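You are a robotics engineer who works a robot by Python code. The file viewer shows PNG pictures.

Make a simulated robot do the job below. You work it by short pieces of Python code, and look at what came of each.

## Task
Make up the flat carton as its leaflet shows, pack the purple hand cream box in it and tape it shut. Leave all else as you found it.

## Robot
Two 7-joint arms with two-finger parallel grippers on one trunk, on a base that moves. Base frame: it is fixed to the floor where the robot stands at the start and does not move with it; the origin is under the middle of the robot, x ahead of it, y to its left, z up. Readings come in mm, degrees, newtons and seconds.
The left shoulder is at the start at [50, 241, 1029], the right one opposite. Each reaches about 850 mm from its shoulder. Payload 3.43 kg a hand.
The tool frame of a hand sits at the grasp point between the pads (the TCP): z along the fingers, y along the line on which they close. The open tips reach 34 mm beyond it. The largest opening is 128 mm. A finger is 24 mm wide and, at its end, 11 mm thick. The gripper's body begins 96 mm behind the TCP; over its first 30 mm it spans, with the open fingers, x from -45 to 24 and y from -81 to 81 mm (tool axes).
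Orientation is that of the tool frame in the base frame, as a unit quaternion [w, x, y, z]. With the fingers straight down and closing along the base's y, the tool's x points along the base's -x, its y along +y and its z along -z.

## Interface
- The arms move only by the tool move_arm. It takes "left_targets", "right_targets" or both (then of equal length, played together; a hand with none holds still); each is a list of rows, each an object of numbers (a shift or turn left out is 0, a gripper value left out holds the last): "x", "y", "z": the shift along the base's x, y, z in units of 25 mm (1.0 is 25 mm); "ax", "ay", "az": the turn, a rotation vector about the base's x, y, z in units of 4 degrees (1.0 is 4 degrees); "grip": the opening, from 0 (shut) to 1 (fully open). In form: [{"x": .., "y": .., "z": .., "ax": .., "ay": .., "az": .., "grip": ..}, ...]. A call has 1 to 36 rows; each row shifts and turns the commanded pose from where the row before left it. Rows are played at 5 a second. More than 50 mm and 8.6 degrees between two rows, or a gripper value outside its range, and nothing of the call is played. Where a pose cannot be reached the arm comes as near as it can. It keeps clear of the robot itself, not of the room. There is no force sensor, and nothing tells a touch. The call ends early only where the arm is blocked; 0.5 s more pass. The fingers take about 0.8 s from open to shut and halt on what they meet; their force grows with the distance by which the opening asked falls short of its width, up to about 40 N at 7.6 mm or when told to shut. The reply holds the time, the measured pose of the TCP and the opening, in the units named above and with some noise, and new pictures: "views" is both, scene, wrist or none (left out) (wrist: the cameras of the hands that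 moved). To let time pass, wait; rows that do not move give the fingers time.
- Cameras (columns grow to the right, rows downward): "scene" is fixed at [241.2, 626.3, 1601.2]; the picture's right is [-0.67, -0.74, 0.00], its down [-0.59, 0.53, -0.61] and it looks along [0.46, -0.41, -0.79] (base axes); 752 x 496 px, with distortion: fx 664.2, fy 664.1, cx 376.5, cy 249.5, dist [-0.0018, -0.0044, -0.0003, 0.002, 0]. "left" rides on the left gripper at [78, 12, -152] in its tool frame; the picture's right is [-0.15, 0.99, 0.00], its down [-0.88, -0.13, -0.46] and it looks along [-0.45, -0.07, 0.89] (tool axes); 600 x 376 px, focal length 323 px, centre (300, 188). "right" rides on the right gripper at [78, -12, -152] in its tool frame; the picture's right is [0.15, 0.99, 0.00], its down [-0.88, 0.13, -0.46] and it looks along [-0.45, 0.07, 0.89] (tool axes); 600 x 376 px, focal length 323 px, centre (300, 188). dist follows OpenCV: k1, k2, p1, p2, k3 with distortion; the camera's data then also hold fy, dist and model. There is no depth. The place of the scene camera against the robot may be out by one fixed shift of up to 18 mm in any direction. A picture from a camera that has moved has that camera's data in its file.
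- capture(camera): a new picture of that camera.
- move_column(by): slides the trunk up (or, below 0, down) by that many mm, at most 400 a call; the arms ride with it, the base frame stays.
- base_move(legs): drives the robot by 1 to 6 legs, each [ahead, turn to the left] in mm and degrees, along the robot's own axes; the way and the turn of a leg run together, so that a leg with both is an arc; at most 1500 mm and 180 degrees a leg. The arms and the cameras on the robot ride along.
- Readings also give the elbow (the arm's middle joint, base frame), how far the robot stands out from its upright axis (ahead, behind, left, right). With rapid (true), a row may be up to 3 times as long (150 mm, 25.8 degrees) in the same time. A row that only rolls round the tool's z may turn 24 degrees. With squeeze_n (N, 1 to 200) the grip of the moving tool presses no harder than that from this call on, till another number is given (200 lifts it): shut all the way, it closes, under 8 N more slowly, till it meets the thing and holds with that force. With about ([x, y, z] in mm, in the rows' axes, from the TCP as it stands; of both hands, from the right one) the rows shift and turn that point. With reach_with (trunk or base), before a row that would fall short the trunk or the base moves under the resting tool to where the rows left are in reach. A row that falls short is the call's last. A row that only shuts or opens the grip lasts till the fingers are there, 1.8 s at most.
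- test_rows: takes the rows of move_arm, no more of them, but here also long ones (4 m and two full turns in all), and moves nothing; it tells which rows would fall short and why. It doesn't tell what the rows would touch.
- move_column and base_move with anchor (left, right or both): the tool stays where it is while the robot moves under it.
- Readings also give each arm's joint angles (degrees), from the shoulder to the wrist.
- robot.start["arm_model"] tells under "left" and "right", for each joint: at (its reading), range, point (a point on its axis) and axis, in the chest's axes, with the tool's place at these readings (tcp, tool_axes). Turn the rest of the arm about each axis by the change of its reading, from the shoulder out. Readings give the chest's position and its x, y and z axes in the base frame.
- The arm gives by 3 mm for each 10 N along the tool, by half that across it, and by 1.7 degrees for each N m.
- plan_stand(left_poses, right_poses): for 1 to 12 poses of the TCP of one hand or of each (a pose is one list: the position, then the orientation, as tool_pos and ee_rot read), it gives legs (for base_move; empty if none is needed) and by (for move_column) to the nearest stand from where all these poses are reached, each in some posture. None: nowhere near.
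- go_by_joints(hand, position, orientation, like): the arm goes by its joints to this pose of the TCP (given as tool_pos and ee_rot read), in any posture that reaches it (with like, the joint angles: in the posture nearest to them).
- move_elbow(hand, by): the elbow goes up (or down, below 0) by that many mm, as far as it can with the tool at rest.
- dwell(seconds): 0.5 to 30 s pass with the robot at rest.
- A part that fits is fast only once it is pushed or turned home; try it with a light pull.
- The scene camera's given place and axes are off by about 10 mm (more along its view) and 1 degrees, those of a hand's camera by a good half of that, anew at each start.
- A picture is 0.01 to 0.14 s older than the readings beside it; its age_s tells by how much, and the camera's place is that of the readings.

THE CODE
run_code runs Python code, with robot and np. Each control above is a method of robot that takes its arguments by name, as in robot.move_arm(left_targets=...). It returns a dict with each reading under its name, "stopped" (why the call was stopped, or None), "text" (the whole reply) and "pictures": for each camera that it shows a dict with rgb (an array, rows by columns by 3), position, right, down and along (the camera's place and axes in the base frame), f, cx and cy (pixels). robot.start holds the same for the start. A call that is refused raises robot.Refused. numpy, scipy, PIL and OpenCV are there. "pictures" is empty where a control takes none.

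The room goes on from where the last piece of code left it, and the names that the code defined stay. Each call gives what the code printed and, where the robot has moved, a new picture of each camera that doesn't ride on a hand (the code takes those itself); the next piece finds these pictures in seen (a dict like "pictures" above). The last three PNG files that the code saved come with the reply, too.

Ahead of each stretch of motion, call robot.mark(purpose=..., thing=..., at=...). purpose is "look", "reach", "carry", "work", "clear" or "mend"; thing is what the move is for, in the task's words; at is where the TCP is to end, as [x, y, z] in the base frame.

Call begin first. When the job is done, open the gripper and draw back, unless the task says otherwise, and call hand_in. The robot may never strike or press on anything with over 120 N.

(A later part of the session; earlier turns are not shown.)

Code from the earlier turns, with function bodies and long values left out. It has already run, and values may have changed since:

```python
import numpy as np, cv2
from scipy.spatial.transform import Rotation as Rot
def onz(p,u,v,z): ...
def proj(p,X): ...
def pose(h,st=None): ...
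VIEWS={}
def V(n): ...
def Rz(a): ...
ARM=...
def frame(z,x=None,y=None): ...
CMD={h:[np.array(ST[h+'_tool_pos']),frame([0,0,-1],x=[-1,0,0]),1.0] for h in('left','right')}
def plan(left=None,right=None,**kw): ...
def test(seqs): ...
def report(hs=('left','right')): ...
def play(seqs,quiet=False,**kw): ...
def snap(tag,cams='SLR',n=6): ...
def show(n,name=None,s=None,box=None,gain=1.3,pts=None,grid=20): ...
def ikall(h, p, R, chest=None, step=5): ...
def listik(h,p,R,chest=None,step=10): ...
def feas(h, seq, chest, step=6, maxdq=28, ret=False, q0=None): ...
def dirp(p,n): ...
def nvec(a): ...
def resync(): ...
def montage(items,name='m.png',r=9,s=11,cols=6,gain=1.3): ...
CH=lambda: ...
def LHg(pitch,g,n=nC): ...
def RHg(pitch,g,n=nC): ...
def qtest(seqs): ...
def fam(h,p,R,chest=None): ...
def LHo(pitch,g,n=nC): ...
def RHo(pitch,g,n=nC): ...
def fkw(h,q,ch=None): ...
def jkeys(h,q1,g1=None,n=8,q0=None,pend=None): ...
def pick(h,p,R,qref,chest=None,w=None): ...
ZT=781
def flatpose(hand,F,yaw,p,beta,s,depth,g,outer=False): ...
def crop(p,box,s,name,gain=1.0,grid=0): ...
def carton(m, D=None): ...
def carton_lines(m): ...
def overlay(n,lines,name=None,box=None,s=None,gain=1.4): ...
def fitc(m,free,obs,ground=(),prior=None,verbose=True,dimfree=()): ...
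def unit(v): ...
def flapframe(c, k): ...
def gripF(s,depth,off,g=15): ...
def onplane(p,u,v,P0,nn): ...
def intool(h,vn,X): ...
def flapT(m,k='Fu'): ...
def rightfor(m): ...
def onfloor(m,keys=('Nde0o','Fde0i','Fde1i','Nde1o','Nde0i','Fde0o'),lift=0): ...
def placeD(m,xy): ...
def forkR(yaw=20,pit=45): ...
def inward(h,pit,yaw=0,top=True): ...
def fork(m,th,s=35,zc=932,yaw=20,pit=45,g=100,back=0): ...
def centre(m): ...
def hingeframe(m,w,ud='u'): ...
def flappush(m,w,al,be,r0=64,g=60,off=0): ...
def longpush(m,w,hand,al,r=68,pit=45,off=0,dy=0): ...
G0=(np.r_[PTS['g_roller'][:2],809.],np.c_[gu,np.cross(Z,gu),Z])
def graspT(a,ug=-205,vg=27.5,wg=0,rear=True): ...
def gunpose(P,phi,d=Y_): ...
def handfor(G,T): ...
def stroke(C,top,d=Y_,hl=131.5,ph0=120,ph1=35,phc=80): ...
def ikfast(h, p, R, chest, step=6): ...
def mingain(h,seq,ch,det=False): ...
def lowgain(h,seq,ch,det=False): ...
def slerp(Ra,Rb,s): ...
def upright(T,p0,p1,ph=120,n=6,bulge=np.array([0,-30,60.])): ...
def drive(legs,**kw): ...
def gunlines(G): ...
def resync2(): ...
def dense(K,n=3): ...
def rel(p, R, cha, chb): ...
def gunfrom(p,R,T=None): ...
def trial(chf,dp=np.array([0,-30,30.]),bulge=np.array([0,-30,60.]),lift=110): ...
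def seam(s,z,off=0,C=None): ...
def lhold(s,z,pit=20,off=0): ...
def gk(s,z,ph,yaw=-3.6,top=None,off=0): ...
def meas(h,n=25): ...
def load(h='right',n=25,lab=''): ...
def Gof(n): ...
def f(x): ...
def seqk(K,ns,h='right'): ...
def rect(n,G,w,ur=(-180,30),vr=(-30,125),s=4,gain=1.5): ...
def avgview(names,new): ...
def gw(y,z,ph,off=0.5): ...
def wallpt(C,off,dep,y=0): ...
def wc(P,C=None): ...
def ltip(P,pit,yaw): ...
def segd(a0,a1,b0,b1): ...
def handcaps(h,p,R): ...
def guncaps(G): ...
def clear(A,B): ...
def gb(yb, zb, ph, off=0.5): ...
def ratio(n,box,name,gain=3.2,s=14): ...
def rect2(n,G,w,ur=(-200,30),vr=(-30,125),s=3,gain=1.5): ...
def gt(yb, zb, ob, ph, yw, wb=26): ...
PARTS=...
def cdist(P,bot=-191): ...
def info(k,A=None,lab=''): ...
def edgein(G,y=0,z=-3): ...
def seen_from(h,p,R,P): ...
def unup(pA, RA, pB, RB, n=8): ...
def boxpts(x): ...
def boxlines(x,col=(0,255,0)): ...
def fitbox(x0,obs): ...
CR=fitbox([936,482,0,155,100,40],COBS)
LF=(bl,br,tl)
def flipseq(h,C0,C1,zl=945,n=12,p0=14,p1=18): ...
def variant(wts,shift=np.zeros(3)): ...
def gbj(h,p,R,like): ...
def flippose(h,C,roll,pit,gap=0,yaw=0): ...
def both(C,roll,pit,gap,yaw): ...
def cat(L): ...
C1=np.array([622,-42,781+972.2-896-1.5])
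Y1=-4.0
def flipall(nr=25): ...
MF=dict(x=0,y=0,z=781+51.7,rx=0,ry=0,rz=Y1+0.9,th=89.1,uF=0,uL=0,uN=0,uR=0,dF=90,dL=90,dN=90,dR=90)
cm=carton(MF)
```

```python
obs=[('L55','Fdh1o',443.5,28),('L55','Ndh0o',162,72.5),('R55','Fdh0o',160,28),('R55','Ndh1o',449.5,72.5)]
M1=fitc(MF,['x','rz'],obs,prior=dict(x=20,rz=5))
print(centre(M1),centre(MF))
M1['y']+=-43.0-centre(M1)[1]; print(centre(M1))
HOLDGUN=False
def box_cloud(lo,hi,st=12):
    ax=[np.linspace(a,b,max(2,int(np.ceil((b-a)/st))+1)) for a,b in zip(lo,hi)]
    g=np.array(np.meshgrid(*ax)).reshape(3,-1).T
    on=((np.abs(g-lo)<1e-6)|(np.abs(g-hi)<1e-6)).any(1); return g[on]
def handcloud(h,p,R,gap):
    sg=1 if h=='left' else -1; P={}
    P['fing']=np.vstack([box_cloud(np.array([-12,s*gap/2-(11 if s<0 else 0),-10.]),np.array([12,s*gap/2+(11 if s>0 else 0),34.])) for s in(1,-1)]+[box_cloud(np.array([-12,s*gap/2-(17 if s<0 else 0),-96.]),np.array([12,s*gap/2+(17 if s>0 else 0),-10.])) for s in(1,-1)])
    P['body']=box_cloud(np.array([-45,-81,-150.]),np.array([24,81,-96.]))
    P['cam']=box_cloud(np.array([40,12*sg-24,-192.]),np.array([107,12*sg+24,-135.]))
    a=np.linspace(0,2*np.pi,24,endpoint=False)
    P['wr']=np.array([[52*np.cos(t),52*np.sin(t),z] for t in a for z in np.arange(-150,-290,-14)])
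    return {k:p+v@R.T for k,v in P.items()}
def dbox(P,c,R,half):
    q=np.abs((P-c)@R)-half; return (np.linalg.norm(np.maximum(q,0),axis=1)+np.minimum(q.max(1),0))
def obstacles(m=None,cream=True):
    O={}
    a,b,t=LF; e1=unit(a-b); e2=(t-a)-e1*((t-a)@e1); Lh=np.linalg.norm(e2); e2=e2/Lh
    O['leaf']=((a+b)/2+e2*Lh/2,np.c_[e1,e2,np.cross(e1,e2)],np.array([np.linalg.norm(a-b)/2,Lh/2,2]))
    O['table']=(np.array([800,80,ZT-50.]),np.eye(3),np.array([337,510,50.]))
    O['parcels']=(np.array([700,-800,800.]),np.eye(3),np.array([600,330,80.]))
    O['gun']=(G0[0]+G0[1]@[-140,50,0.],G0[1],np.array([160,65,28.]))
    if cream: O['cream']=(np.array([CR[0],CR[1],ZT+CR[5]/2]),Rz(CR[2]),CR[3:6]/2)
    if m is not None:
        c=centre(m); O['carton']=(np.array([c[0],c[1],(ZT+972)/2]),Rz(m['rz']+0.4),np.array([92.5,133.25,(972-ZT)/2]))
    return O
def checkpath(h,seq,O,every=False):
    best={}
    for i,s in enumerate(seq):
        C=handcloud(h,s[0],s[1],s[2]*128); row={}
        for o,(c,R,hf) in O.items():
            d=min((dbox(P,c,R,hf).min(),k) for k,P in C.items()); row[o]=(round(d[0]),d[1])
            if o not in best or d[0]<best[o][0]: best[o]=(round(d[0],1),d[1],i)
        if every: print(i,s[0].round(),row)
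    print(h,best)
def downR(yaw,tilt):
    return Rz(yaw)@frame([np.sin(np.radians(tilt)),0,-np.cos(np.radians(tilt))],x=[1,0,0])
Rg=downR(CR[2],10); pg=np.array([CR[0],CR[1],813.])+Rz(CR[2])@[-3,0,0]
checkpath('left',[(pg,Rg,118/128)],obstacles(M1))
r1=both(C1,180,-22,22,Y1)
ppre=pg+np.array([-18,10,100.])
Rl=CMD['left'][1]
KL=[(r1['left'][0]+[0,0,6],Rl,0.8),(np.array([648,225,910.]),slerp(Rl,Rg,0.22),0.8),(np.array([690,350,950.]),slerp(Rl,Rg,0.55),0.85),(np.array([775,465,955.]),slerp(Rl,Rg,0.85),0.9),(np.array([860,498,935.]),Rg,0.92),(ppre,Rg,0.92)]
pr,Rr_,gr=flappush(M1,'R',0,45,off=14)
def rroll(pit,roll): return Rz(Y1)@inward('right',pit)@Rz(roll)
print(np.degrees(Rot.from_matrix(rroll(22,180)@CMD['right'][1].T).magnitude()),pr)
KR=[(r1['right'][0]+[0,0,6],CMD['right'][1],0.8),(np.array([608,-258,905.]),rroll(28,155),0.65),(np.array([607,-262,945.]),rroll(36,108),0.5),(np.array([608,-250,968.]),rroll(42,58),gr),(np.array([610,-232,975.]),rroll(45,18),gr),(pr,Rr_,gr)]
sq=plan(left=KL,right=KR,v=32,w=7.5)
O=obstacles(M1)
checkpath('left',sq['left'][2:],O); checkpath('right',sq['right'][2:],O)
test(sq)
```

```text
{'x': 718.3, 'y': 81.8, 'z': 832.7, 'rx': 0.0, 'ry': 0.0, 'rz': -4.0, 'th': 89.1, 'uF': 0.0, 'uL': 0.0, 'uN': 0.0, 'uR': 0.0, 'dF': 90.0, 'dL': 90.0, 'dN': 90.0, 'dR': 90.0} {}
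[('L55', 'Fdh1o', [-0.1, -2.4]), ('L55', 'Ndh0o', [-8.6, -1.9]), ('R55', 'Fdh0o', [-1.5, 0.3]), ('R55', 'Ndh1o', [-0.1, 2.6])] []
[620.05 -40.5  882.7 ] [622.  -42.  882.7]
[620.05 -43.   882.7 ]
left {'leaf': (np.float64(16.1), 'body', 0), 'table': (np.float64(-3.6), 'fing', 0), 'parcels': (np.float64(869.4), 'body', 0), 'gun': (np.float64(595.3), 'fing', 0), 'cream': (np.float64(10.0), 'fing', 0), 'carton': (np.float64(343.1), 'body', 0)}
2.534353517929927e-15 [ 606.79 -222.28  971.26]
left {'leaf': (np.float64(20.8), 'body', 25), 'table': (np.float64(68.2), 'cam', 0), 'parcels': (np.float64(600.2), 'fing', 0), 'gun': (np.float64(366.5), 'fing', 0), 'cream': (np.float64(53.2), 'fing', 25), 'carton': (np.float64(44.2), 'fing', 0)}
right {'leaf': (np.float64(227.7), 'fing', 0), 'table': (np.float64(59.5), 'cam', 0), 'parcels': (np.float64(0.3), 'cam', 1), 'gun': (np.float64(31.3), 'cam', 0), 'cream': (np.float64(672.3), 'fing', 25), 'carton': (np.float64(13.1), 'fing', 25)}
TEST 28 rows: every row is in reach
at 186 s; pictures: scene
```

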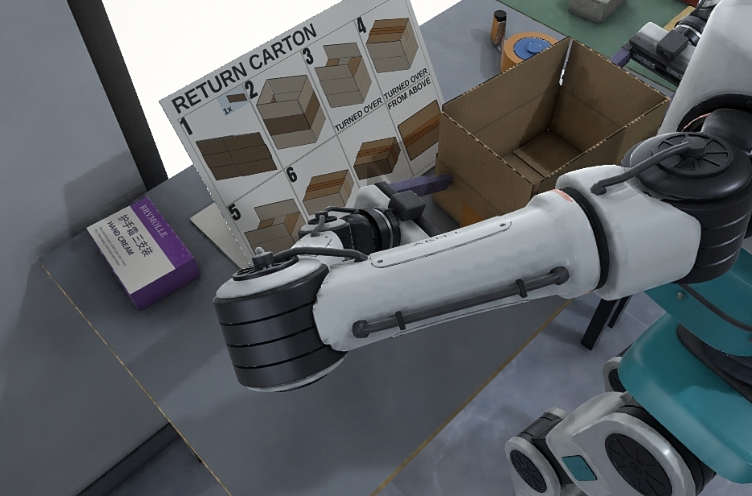

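```python
M1['rz']=-3.5; c_=centre(M1); M1['x']+=621.5-c_[0]; M1['y']+=-43-c_[1]
pg=np.array([CR[0],CR[1],822.])+Rz(CR[2])@[-3,0,0]; ppre=pg+np.array([-18,10,95.])
KL[-1]=(ppre,Rg,0.92)
pr,Rr_,gr=flappush(M1,'R',0,45,off=14)
KR=[(r1['right'][0]+[0,0,12],CMD['right'][1],0.8),(np.array([608,-255,922.]),rroll(28,158),0.65),(np.array([607,-260,955.]),rroll(36,108),0.5),(np.array([608,-250,970.]),rroll(42,58),gr),(np.array([609,-234,974.]),rroll(45,18),gr),(pr,Rr_,gr)]
sq=plan(left=KL,right=KR,v=32,w=7.5)
O=obstacles(M1)
checkpath('left',sq['left'][2:],O); checkpath('right',sq['right'][2:],O)
robot.mark(purpose='clear',thing='carton',at=[float(v) for v in sq['left'][2][0]])
# one call, so that the hands do not stop
robot.mark(purpose='reach',thing='purple hand cream box',at=[float(v) for v in pg])
play(sq)
snap('56')
overlay('L56',boxlines(CR,(0,255,0)),gain=1.2); overlay('S56',carton_lines(M1)+boxlines(CR,(255,0,255))); overlay('R56',carton_lines(M1),gain=1.2)
```

```text
left {'leaf': (np.float64(20.8), 'body', 25), 'table': (np.float64(68.2), 'cam', 0), 'parcels': (np.float64(599.8), 'fing', 0), 'gun': (np.float64(366.2), 'fing', 0), 'cream': (np.float64(57.2), 'fing', 25), 'carton': (np.float64(43.2), 'fing', 0)}
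right {'leaf': (np.float64(230.2), 'fing', 0), 'table': (np.float64(70.9), 'cam', 0), 'parcels': (np.float64(6.8), 'cam', 0), 'gun': (np.float64(34.9), 'cam', 0), 'cream': (np.float64(671.2), 'fing', 25), 'carton': (np.float64(13.1), 'fing', 25)}
left pos [903.5 487.8 917.7] err [ 1.43 -2.33  0.7 ] rot err [-0.09  0.02 -0.17] gap 118.2 q [94.2, 52.1, -113.9, 43.2, -71.1, 68.2, -10.9] elb [572.8, 439.4, 1205.9]
right pos [ 609.2 -222.5  970.8] err [-0.55 -0.11 -0.46] rot err [-0.14  0.13  0.07] gap 60.7 q [79.6, 79.1, -91.4, 122.6, -58.7, 54.1, -62.2] elb [358.8, -560.3, 1187.4]
t 191.7 chest [276.7, -8.1, 1201.1] base [274.6, -8.4, -5.0]
at 192 s; pictures: scene, L56.png, S56.png, R56.png
```

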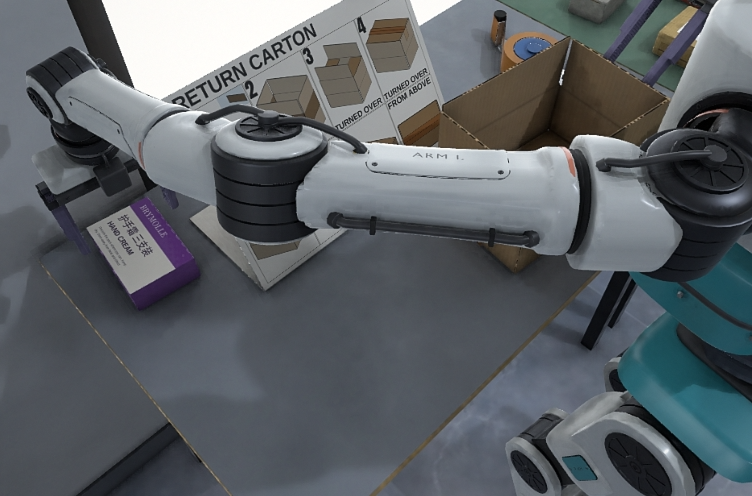

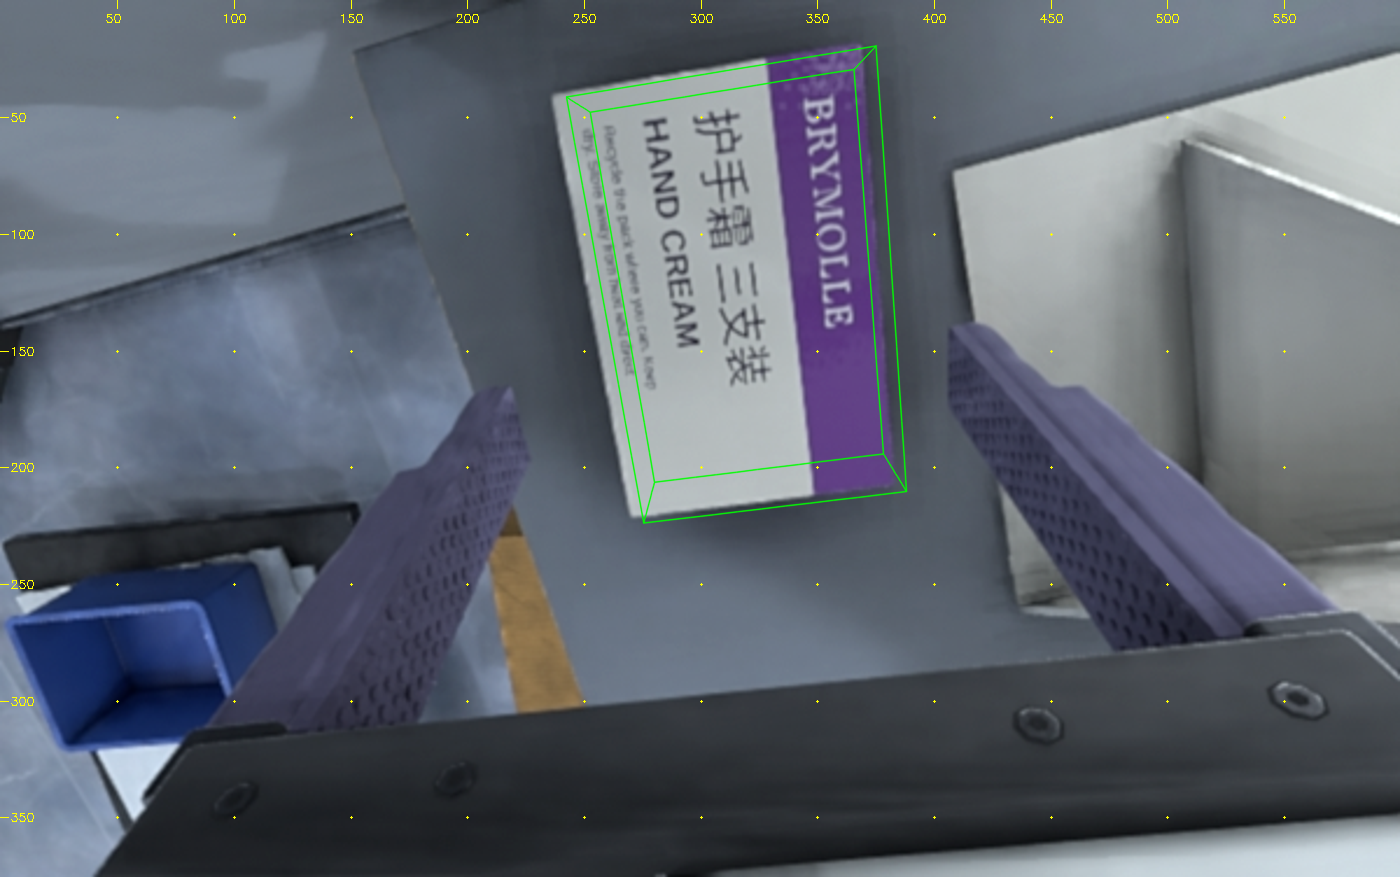

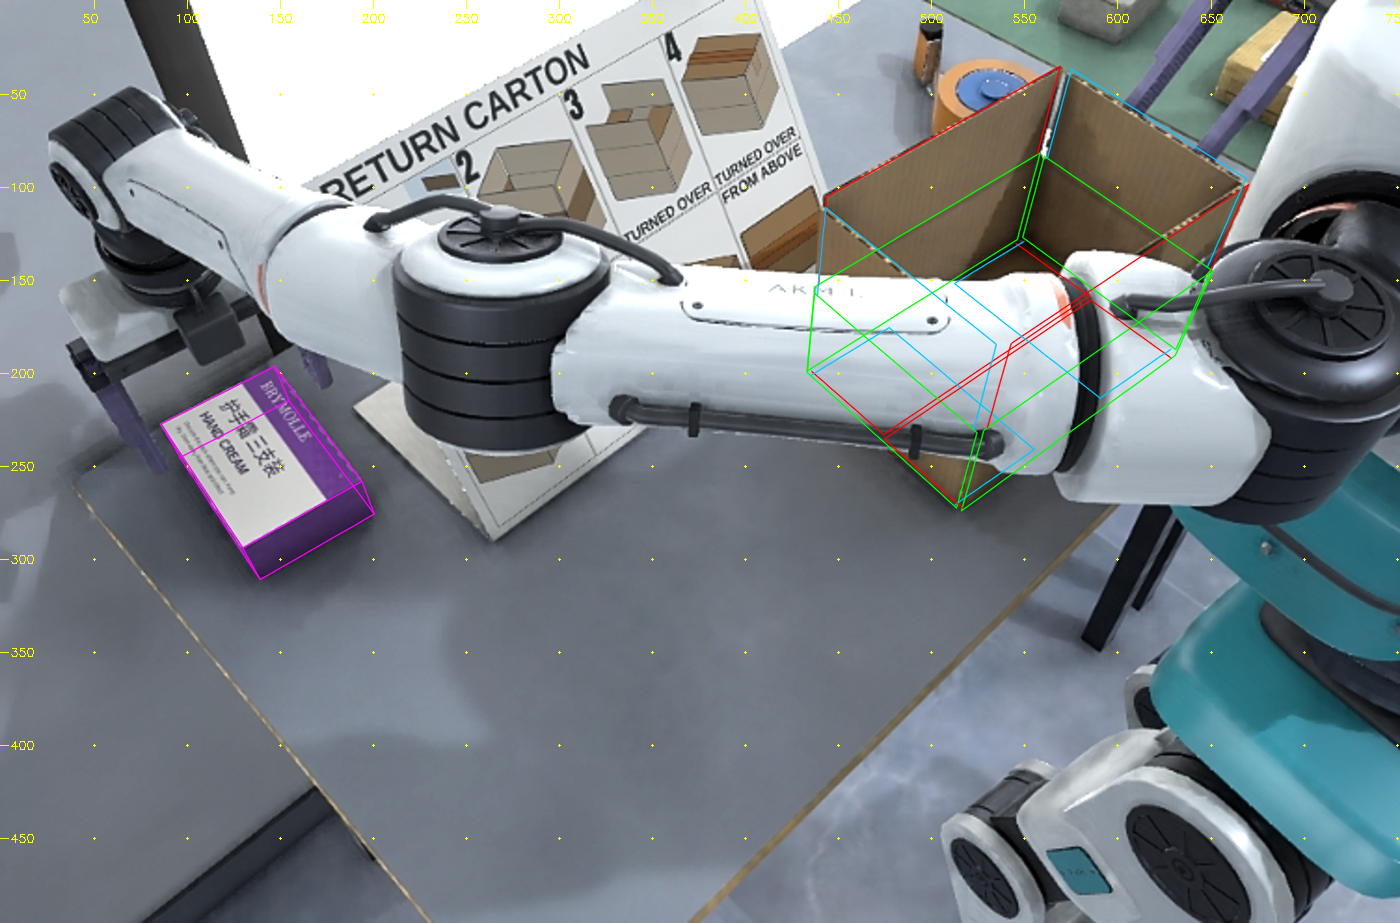

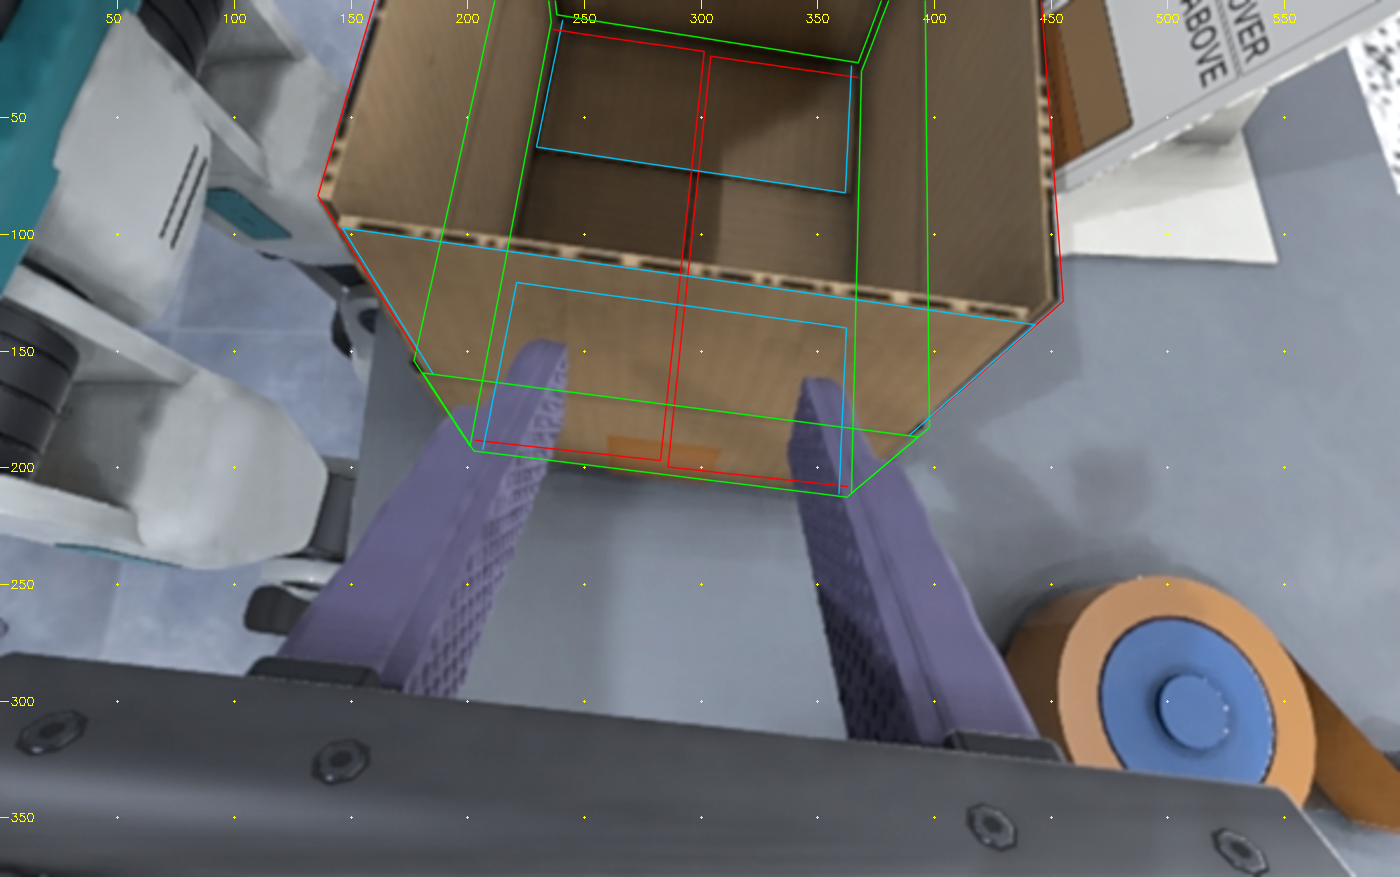

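```python
montage([('L56','flt',236.6,40.2),('L56','frt',368.5,18.5),('L56','nrt',382,207.5),('L56','nlt',270,221.2)],r=10,s=14,cols=4,gain=1.5)
ob=[('L56','flt',236.6,40.2),('L56','frt',368.5,18.5),('L56','nrt',382,207.5),('L56','nlt',270,221.2)]
for k in ob: print(k[1],onz(V('L56'),k[2],k[3],ZT+43.2))
print(onz(V('L56'),408.3,73,ZT),onz(V('L56'),437.5,260,ZT))
```

```text
flt [1001.95  527.29  824.2 ]
frt [994.94 430.1  824.2 ]
nrt [848.68 440.9  824.2 ]
nlt [855.45 538.   824.2 ]
[950.83 394.62 781.  ] [760.89 386.47 781.  ]
at 192 s; pictures: m.png
```

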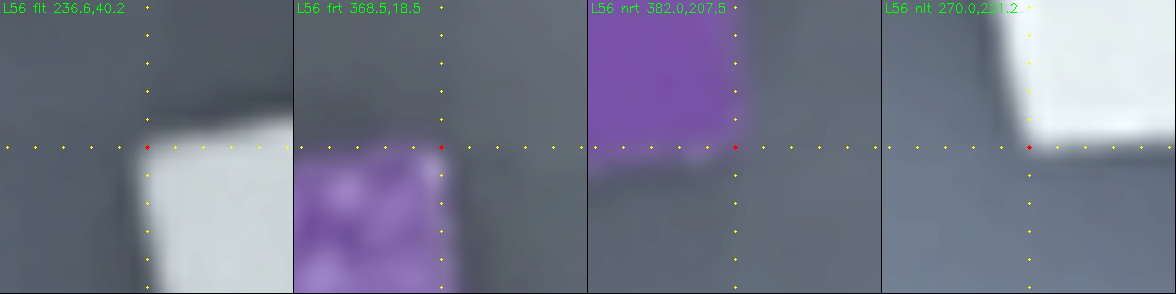

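```python
CR=np.array([925.2,484.1,-4.2,147.5,98,43.2])
LF=(LF[0]+[1.5,4.2,0],LF[1],LF[2]+[0,6,0])
Rg=downR(CR[2],10); pg=np.array([CR[0],CR[1]+1.5,822.])
sq=plan(left=[(pg+[-7,3,50],Rg,0.92),(pg,Rg,0.92)],v=24)
checkpath('left',sq['left'],obstacles(M1))
robot.mark(purpose='reach',thing='purple hand cream box',at=[float(v) for v in pg])
sq['left']+=[[pg,Rg,0.66]]
play(sq,squeeze_n=22)
snap('57',cams='SL')
overlay('L57',boxlines(CR,(0,255,0)),gain=1.2)
```

```text
left {'leaf': (np.float64(16.3), 'body', 2), 'table': (np.float64(5.4), 'fing', 6), 'parcels': (np.float64(875.3), 'body', 6), 'gun': (np.float64(600.8), 'fing', 6), 'cream': (np.float64(6.5), 'fing', 3), 'carton': (np.float64(349.2), 'body', 6)}
STOPPED stopped in row 8 (left hand): the arm was blocked; the commanded pose is now the measured one
time: 193.8
left_tool_pos: [938.8, 485.0, 850.7]
left_ee_rot: [-0.07, 0.993, -0.041, 0.081]
left_finger_gap: 118.2
left_joint angles: [77.4, 27.1, -109.2, -0.1, -68.5, 67.2, -26.3]
left_elbow: [636.2, 323.1, 1127.1]
right_tool_pos: [608.8, -224.9, 970.4]
right_ee_rot: [-0.26, 0.679, 0.627, 0.28]
right_finger_gap: 60.7
right_joint angles: [86.3, 79.0, -97.9, 122.7, -57.4, 53.5, -62.6]
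right_elbow: [354.0, -563.3, 1186.8]
left joints allow a turn about the tool's z of: [140.0, -190.0]
trunk travel left (down, up): [-369.0, 32.0]
robot x, y, heading: [274.9, -8.5, -5.1]
stands out: [687.0, 280.0, 627.0, 607.0]
chest position: [273.4, -12.0, 1197.6]
chest axes: [[0.996, -0.089, 0.0018], [0.089, 0.996, 0.0024], [-0.002, -0.0022, 1.0]]
stopped in row 8 (left hand): the arm was blocked; the commanded pose is now the measured one
left pos [938.8 485.  850.7] err [13.6 -0.6 28.7] rot err [8.43 0.36 0.21] gap 118.2 q [77.4, 27.1, -109.2, -0.1, -68.5, 67.2, -26.3] elb [636.2, 323.1, 1127.1]
t 193.8 chest [273.4, -12.0, 1197.6] base [274.9, -8.5, -5.1]
Traceback (most recent call last):
  File "code161", line 9, in <module>
    play(sq,squeeze_n=22)
    ~~~~^^^^^^^^^^^^^^^^^
  File "code9", line 67, in play
    raise RuntimeError('stopped')
RuntimeError: stopped
at 194 s; pictures: scene
```

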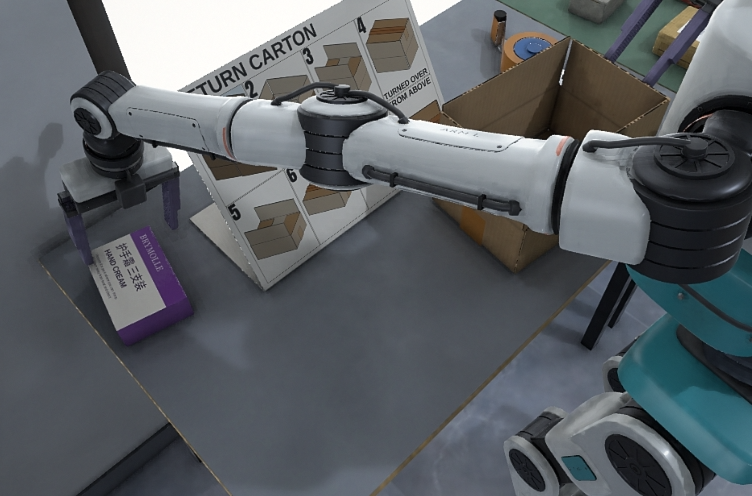

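```python
snap('57')
overlay('L57',boxlines(CR,(0,255,0)),gain=1.2); overlay('S57',carton_lines(M1)+boxlines(CR,(255,0,255))+[([LF[1],LF[0],LF[2]],(255,255,0))]); overlay('R57',carton_lines(M1),gain=1.2)
report()
p,R=pose('left'); ch=CH(); Rc=Rz(ch[3]); sh=ch[:3]+Rc@[50,241.1,0]
print('wrist dist now',np.linalg.norm(p-236*R[:,2]-sh),'at pg',np.linalg.norm(pg-236*Rg[:,2]-sh),'max',np.hypot(310,20)+np.hypot(300,20))
print(ARM['left']['rg'])
```

```text
left pos [938.8 485.  850.7] err [0. 0. 0.] rot err [0. 0. 0.] gap 118.2 q [77.4, 27.1, -109.2, -0.1, -68.5, 67.2, -26.3] elb [636.2, 323.1, 1127.1]
right pos [ 608.8 -224.9  970.4] err [-0.95 -2.51 -0.86] rot err [-0.07  0.12 -0.11] gap 60.7 q [86.3, 79.0, -97.9, 122.7, -57.4, 53.5, -62.6] elb [354.0, -563.3, 1186.8]
t 193.8 chest [273.4, -12.0, 1197.6] base [274.9, -8.5, -5.1]
wrist dist now 611.7706420888295 at pg 618.0167074487957 max 611.3104189076395
[[ -66.  170.]
 [ -23.  147.]
 [-147.  147.]
 [   2.  144.]
 [-164.  164.]
 [-115.  115.]
 [-172.  172.]]
at 194 s; pictures: L57.png, S57.png, R57.png
```

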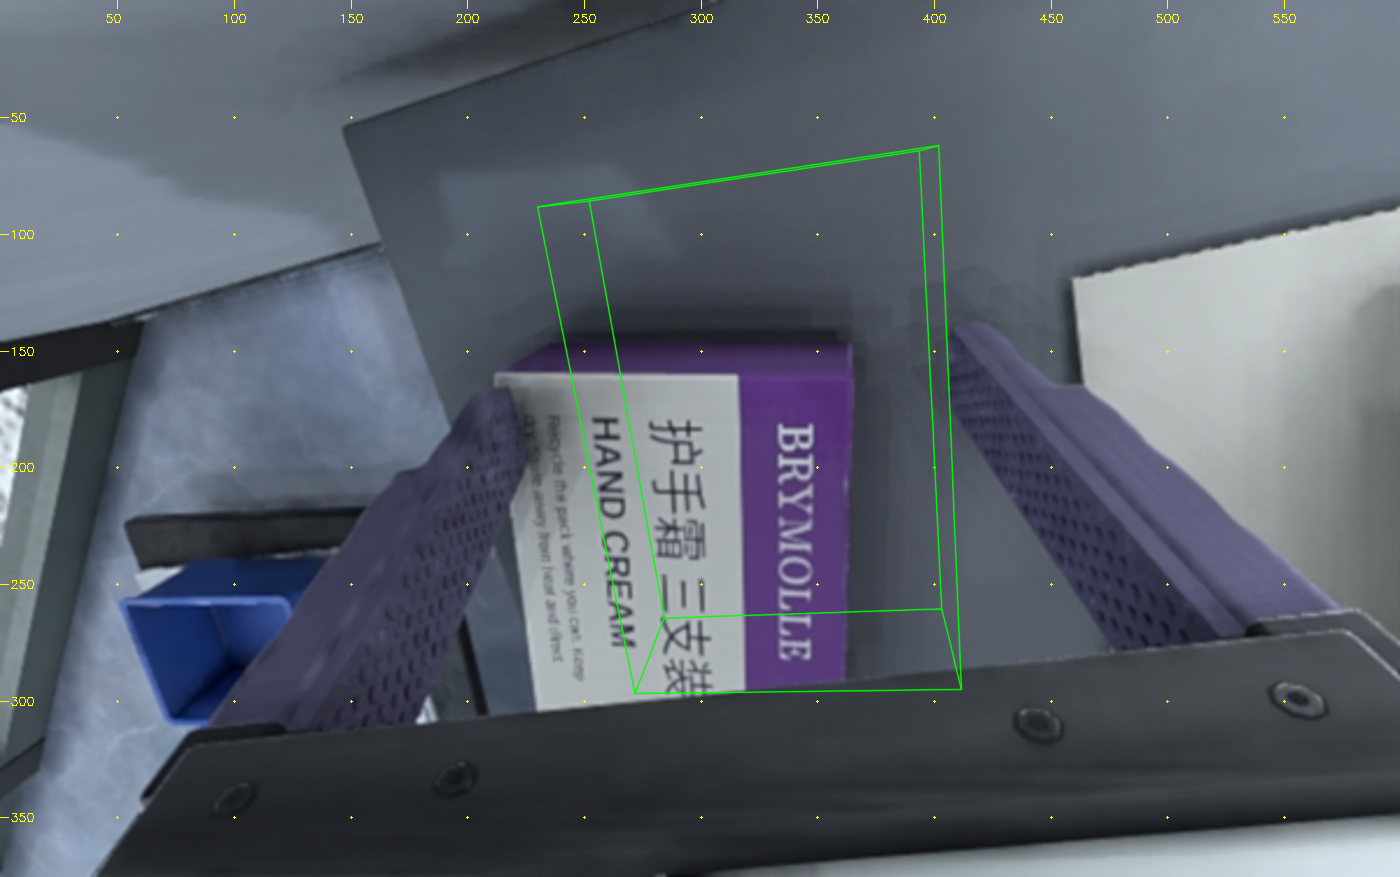

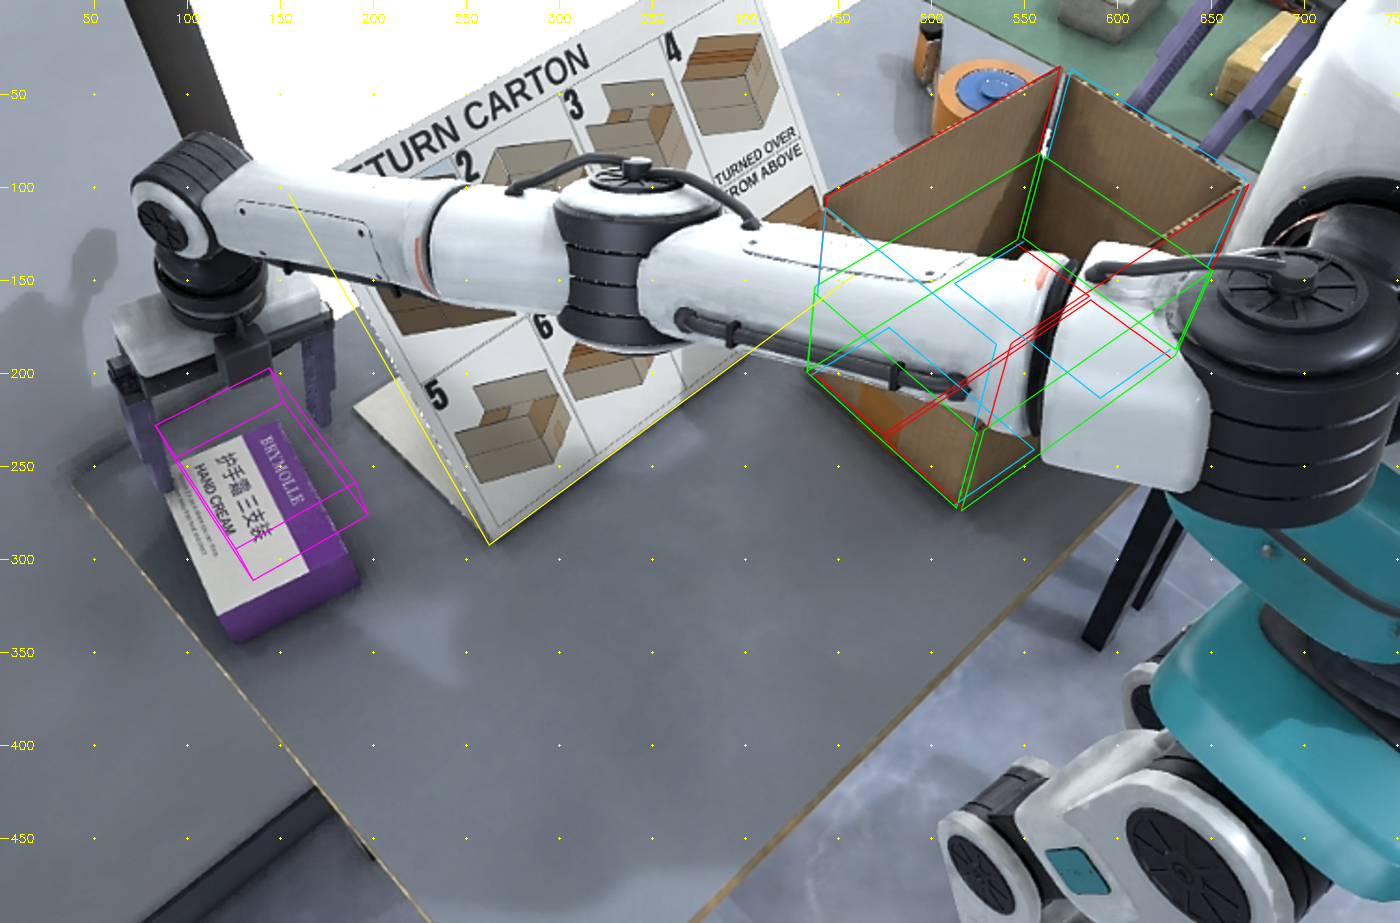

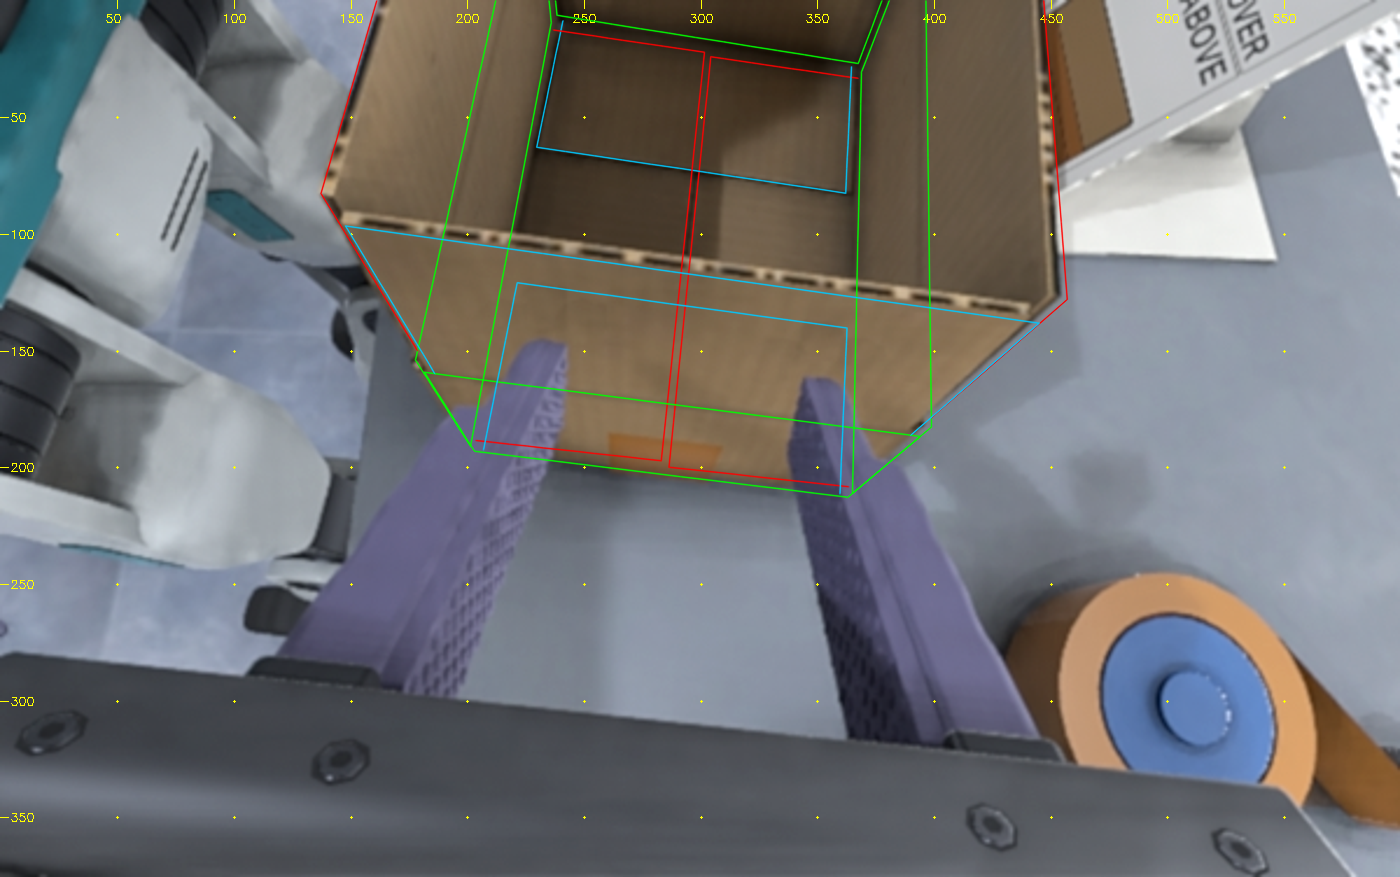

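```python
a=VIEWS['S55']['rgb'].astype(float); b=VIEWS['S57']['rgb'].astype(float)
for nm,bx in (('leaf top',(330,0,440,70)),('leaf low',(250,200,300,245)),('carton',(540,30,670,110))):
    A=a[bx[1]:bx[3],bx[0]:bx[2]].mean(2); B=b[bx[1]:bx[3],bx[0]:bx[2]].mean(2)
    print(nm,cv2.phaseCorrelate(A,B,cv2.createHanningWindow(A.shape[::-1],cv2.CV_64F)))
show('S57',box=(40,170,240,370),name='a.png')
for u,v in ((211.5,159.5),(365,161),(230.5,304),(362.5,290)): print(onz(V('L57'),u,v,ZT+43.2))
for u,v in ((237,146.5),(365,147)): print('bottom',onz(V('L57'),u,v,ZT))
p,R=meas('left'); print(p,R)
C=handcloud('left',p,R,118); print('lowest',C['fing'][np.argsort(C['fing'][:,2])[:3]], 'left finger lowest',min(C['fing'][C['fing'][:,1]>500].tolist(),key=lambda x:x[2]))
checkpath('left',[(p,R,0.92)],obstacles(M1))
```

```text
leaf top ((-0.011509580851374324, -0.006044409305786758), 0.9982526811188913)
leaf low ((0.0663576894295943, 0.4912455778820046), 0.9860679211193765)
carton ((0.15101098870572116, -0.030139032121631715), 0.28858546047020467)
[962.49 552.37 824.2 ]
[944.76 456.79 824.2 ]
[851.45 572.3  824.2 ]
[854.8  472.16 824.2 ]
bottom [961.55 551.02 781.  ]
bottom [943.81 456.01 781.  ]
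[937.72 486.13 851.21] [[ 0.98 -0.07  0.17]
 [-0.09 -0.99  0.12]
 [ 0.16 -0.14 -0.98]]
lowest [[926.75 422.27 806.46]
 [927.52 433.14 807.97]
 [938.55 421.18 808.35]] left finger lowest [935.7676084364755, 549.7333114270742, 824.1668021943137]
left {'leaf': (np.float64(1.0), 'body', 0), 'table': (np.float64(25.5), 'fing', 0), 'parcels': (np.float64(862.4), 'body', 0), 'gun': (np.float64(592.2), 'body', 0), 'cream': (np.float64(1.5), 'fing', 0), 'carton': (np.float64(337.7), 'body', 0)}
at 194 s; pictures: a.png
```

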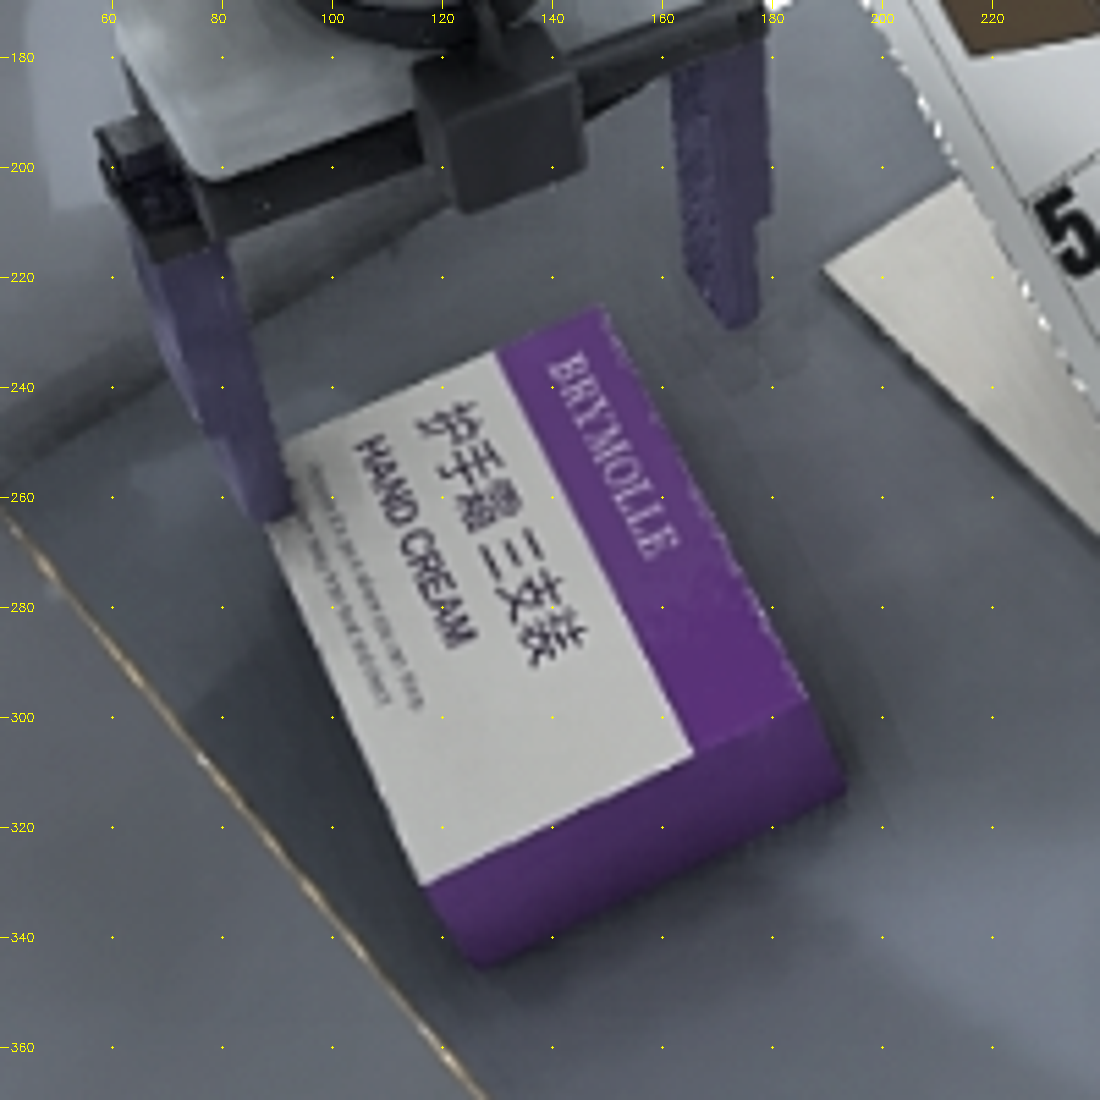

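```python
CR=np.array([881.0,517.8,-10.3,147.5,98,43.2])
overlay('L57',boxlines(CR,(0,255,0)),gain=1.2); overlay('S57',boxlines(CR,(0,255,0)),box=(40,170,240,370))
Rg=downR(CR[2],10); pg=np.array([CR[0],CR[1],822.])
def wd(h,p,R,ch=None):
    ch=CH() if ch is None else ch; sg=1 if h=='left' else -1
    return np.linalg.norm(p-236*R[:,2]-(ch[:3]+Rz(ch[3])@[50,241.1*sg,0]))
print('wrist distance',wd('left',pg,Rg))
p0,R0=CMD['left'][:2]
K=[(p0+[-1,0,6],R0,0.95),(p0+[-4,1,16],slerp(R0,Rg,0.08),0.98),(p0+[-11,5,28],slerp(R0,Rg,0.25),1.0),(p0+[-22,12,38],slerp(R0,Rg,0.5),1.0),(p0+[-38,21,43],slerp(R0,Rg,0.75),1.0),(p0+[-52,29,43],slerp(R0,Rg,0.93),1.0),(np.array([879,518,890.]),Rg,1.0)]
sq={'left':[list(k) for k in K]}
print([round(wd('left',k[0],k[1])) for k in K])
checkpath('left',sq['left'],obstacles(M1),every=True)
test({'left':sq['left']+[[pg+[0,0,30],Rg,1.0],[pg,Rg,1.0]]})
```

```text
wrist distance 597.8467344754682
[610, 607, 602, 597, 591, 586, 584]
0 [938. 485. 857.] {'leaf': (0, 'body'), 'table': (30, 'fing'), 'parcels': (861, 'body'), 'gun': (591, 'body'), 'cream': (6, 'fing'), 'carton': (336, 'body')}
1 [935. 486. 867.] {'leaf': (0, 'body'), 'table': (41, 'fing'), 'parcels': (865, 'body'), 'gun': (595, 'body'), 'cream': (16, 'fing'), 'carton': (338, 'body')}
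2 [928. 490. 879.] {'leaf': (4, 'body'), 'table': (54, 'fing'), 'parcels': (873, 'body'), 'gun': (601, 'fing'), 'cream': (26, 'fing'), 'carton': (344, 'body')}
3 [917. 497. 889.] {'leaf': (14, 'body'), 'table': (67, 'fing'), 'parcels': (884, 'fing'), 'gun': (609, 'fing'), 'cream': (34, 'fing'), 'carton': (353, 'body')}
4 [901. 506. 894.] {'leaf': (30, 'body'), 'table': (74, 'fing'), 'parcels': (894, 'fing'), 'gun': (620, 'fing'), 'cream': (37, 'fing'), 'carton': (363, 'body')}
5 [887. 514. 894.] {'leaf': (41, 'body'), 'table': (76, 'fing'), 'parcels': (903, 'fing'), 'gun': (630, 'fing'), 'cream': (37, 'fing'), 'carton': (370, 'body')}
6 [879. 518. 890.] {'leaf': (47, 'body'), 'table': (73, 'fing'), 'parcels': (907, 'fing'), 'gun': (634, 'fing'), 'cream': (34, 'fing'), 'carton': (374, 'body')}
left {'leaf': (np.float64(-0.3), 'body', 0), 'table': (np.float64(30.1), 'fing', 0), 'parcels': (np.float64(860.7), 'body', 0), 'gun': (np.float64(591.2), 'body', 0), 'cream': (np.float64(6.3), 'fing', 0), 'carton': (np.float64(336.0), 'body', 0)}
TEST 9 rows: every row is in reach
at 194 s; pictures: scene, L57.png, S57.png
```

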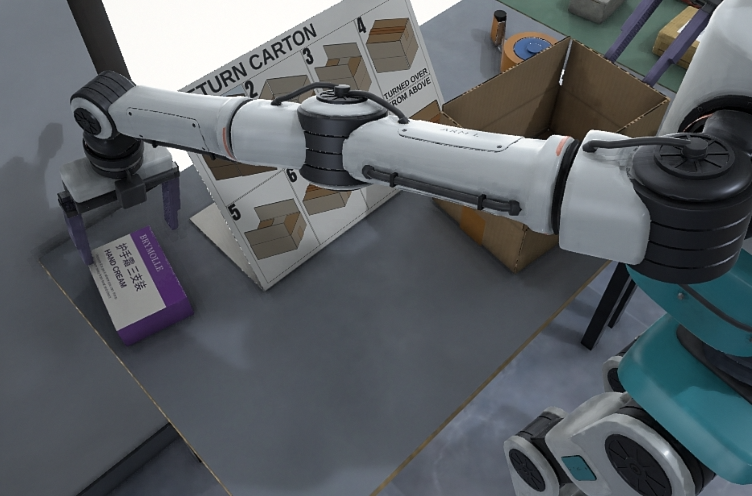

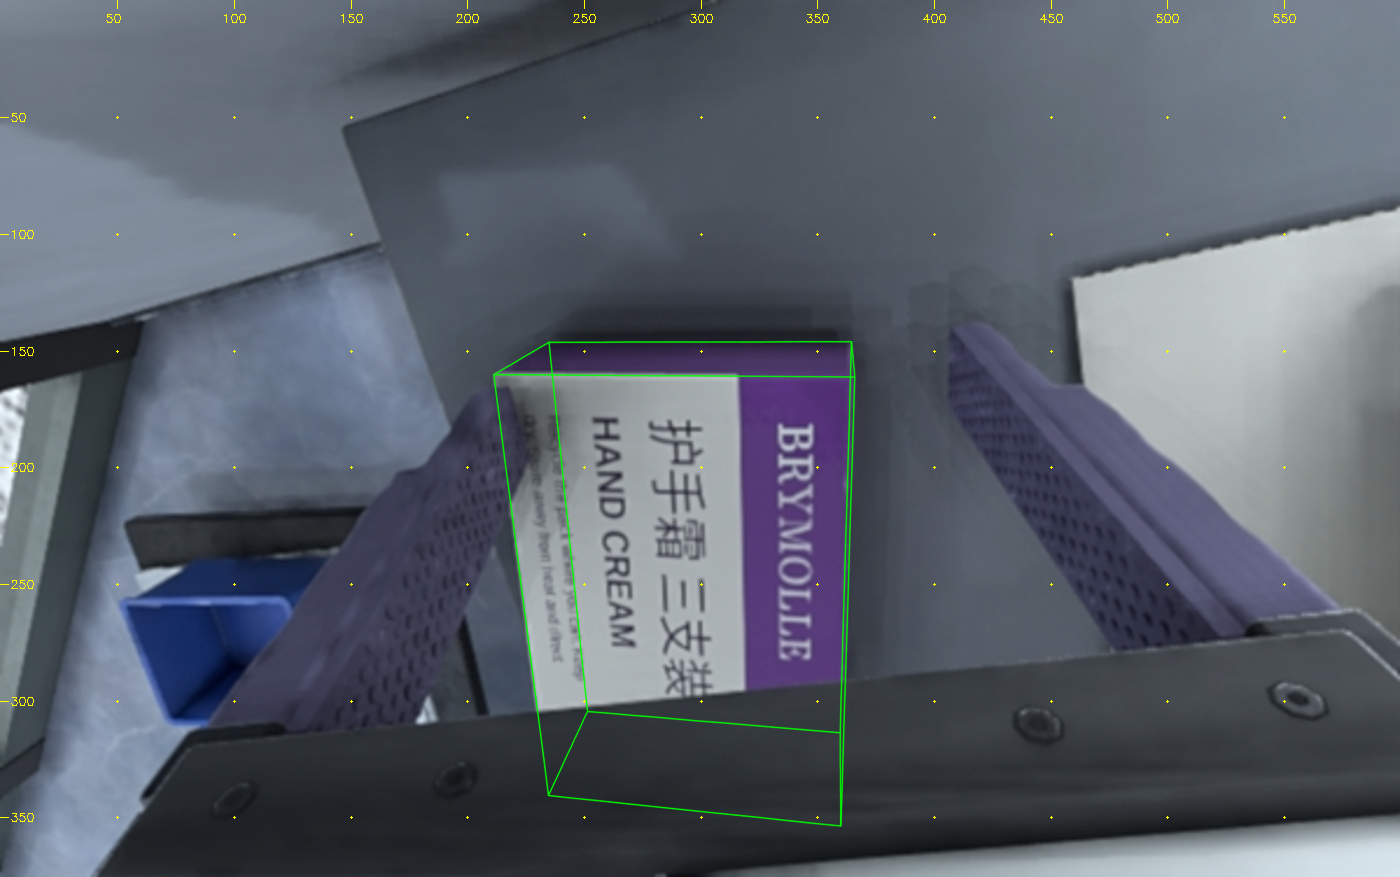

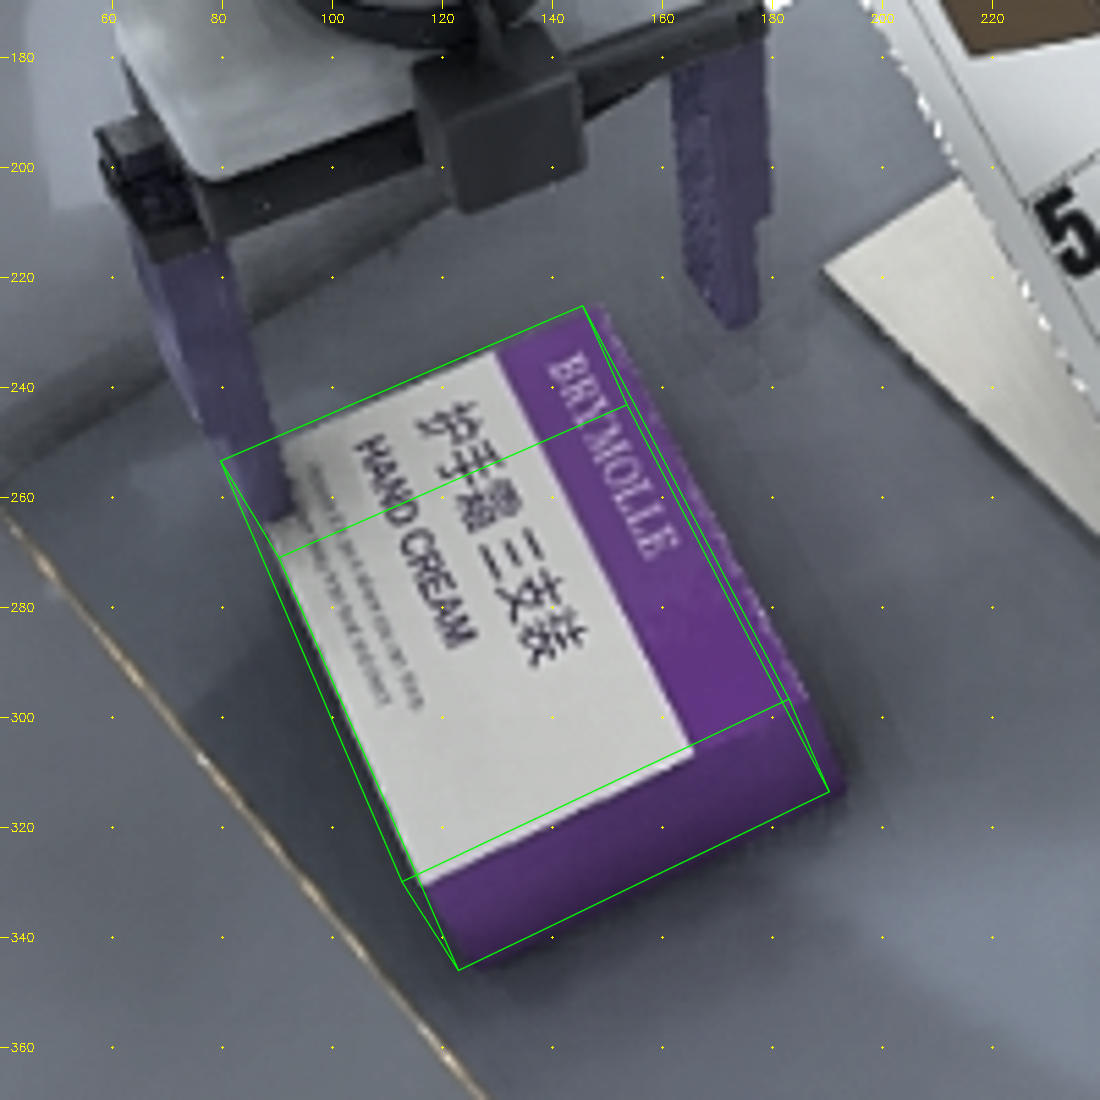

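```python
K=[(p0+[-0.5,0.5,5],R0,0.92),(p0+[-2,3,13],slerp(R0,Rg,0.08),0.92),(p0+[-5,8,23],slerp(R0,Rg,0.2),0.92),(p0+[-12,14,32],slerp(R0,Rg,0.38),0.92),(p0+[-24,21,38],slerp(R0,Rg,0.58),0.96),(p0+[-39,27,40],slerp(R0,Rg,0.78),1.0),(p0+[-52,31,38],slerp(R0,Rg,0.94),1.0),(np.array([880,517.8,884.]),Rg,1.0)]
sq={'left':[list(k) for k in K]}
checkpath('left',sq['left'],obstacles(M1))
robot.mark(purpose='mend',thing='purple hand cream box',at=[880,517.8,884])
play(sq)
snap('58')
overlay('L58',boxlines(CR,(0,255,0)),gain=1.2); report(['right'])
```

```text
left {'leaf': (np.float64(0.6), 'body', 0), 'table': (np.float64(29.4), 'fing', 0), 'parcels': (np.float64(861.1), 'body', 0), 'gun': (np.float64(591.5), 'body', 0), 'cream': (np.float64(5.0), 'fing', 0), 'carton': (np.float64(336.6), 'body', 0)}
left pos [872.7 525.7 876.3] err [-7.3  7.9 -7.7] rot err [-2.58  0.32  0.51] gap 127.7 q [84.0, 56.5, -103.5, 39.3, -70.8, 67.6, -25.0] elb [553.0, 456.6, 1175.9]
t 195.9 chest [275.2, -8.9, 1200.0] base [274.7, -8.4, -5.0]
right pos [ 609.8 -223.1  970.2] err [ 0.05 -0.71 -1.06] rot err [-0.07  0.12 -0.11] gap 60.7 q [85.8, 78.9, -98.3, 122.5, -57.6, 53.0, -63.0] elb [358.5, -559.7, 1192.4]
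t 195.9 chest [275.2, -8.9, 1200.0] base [274.7, -8.4, -5.0]
at 196 s; pictures: scene, L58.png
```

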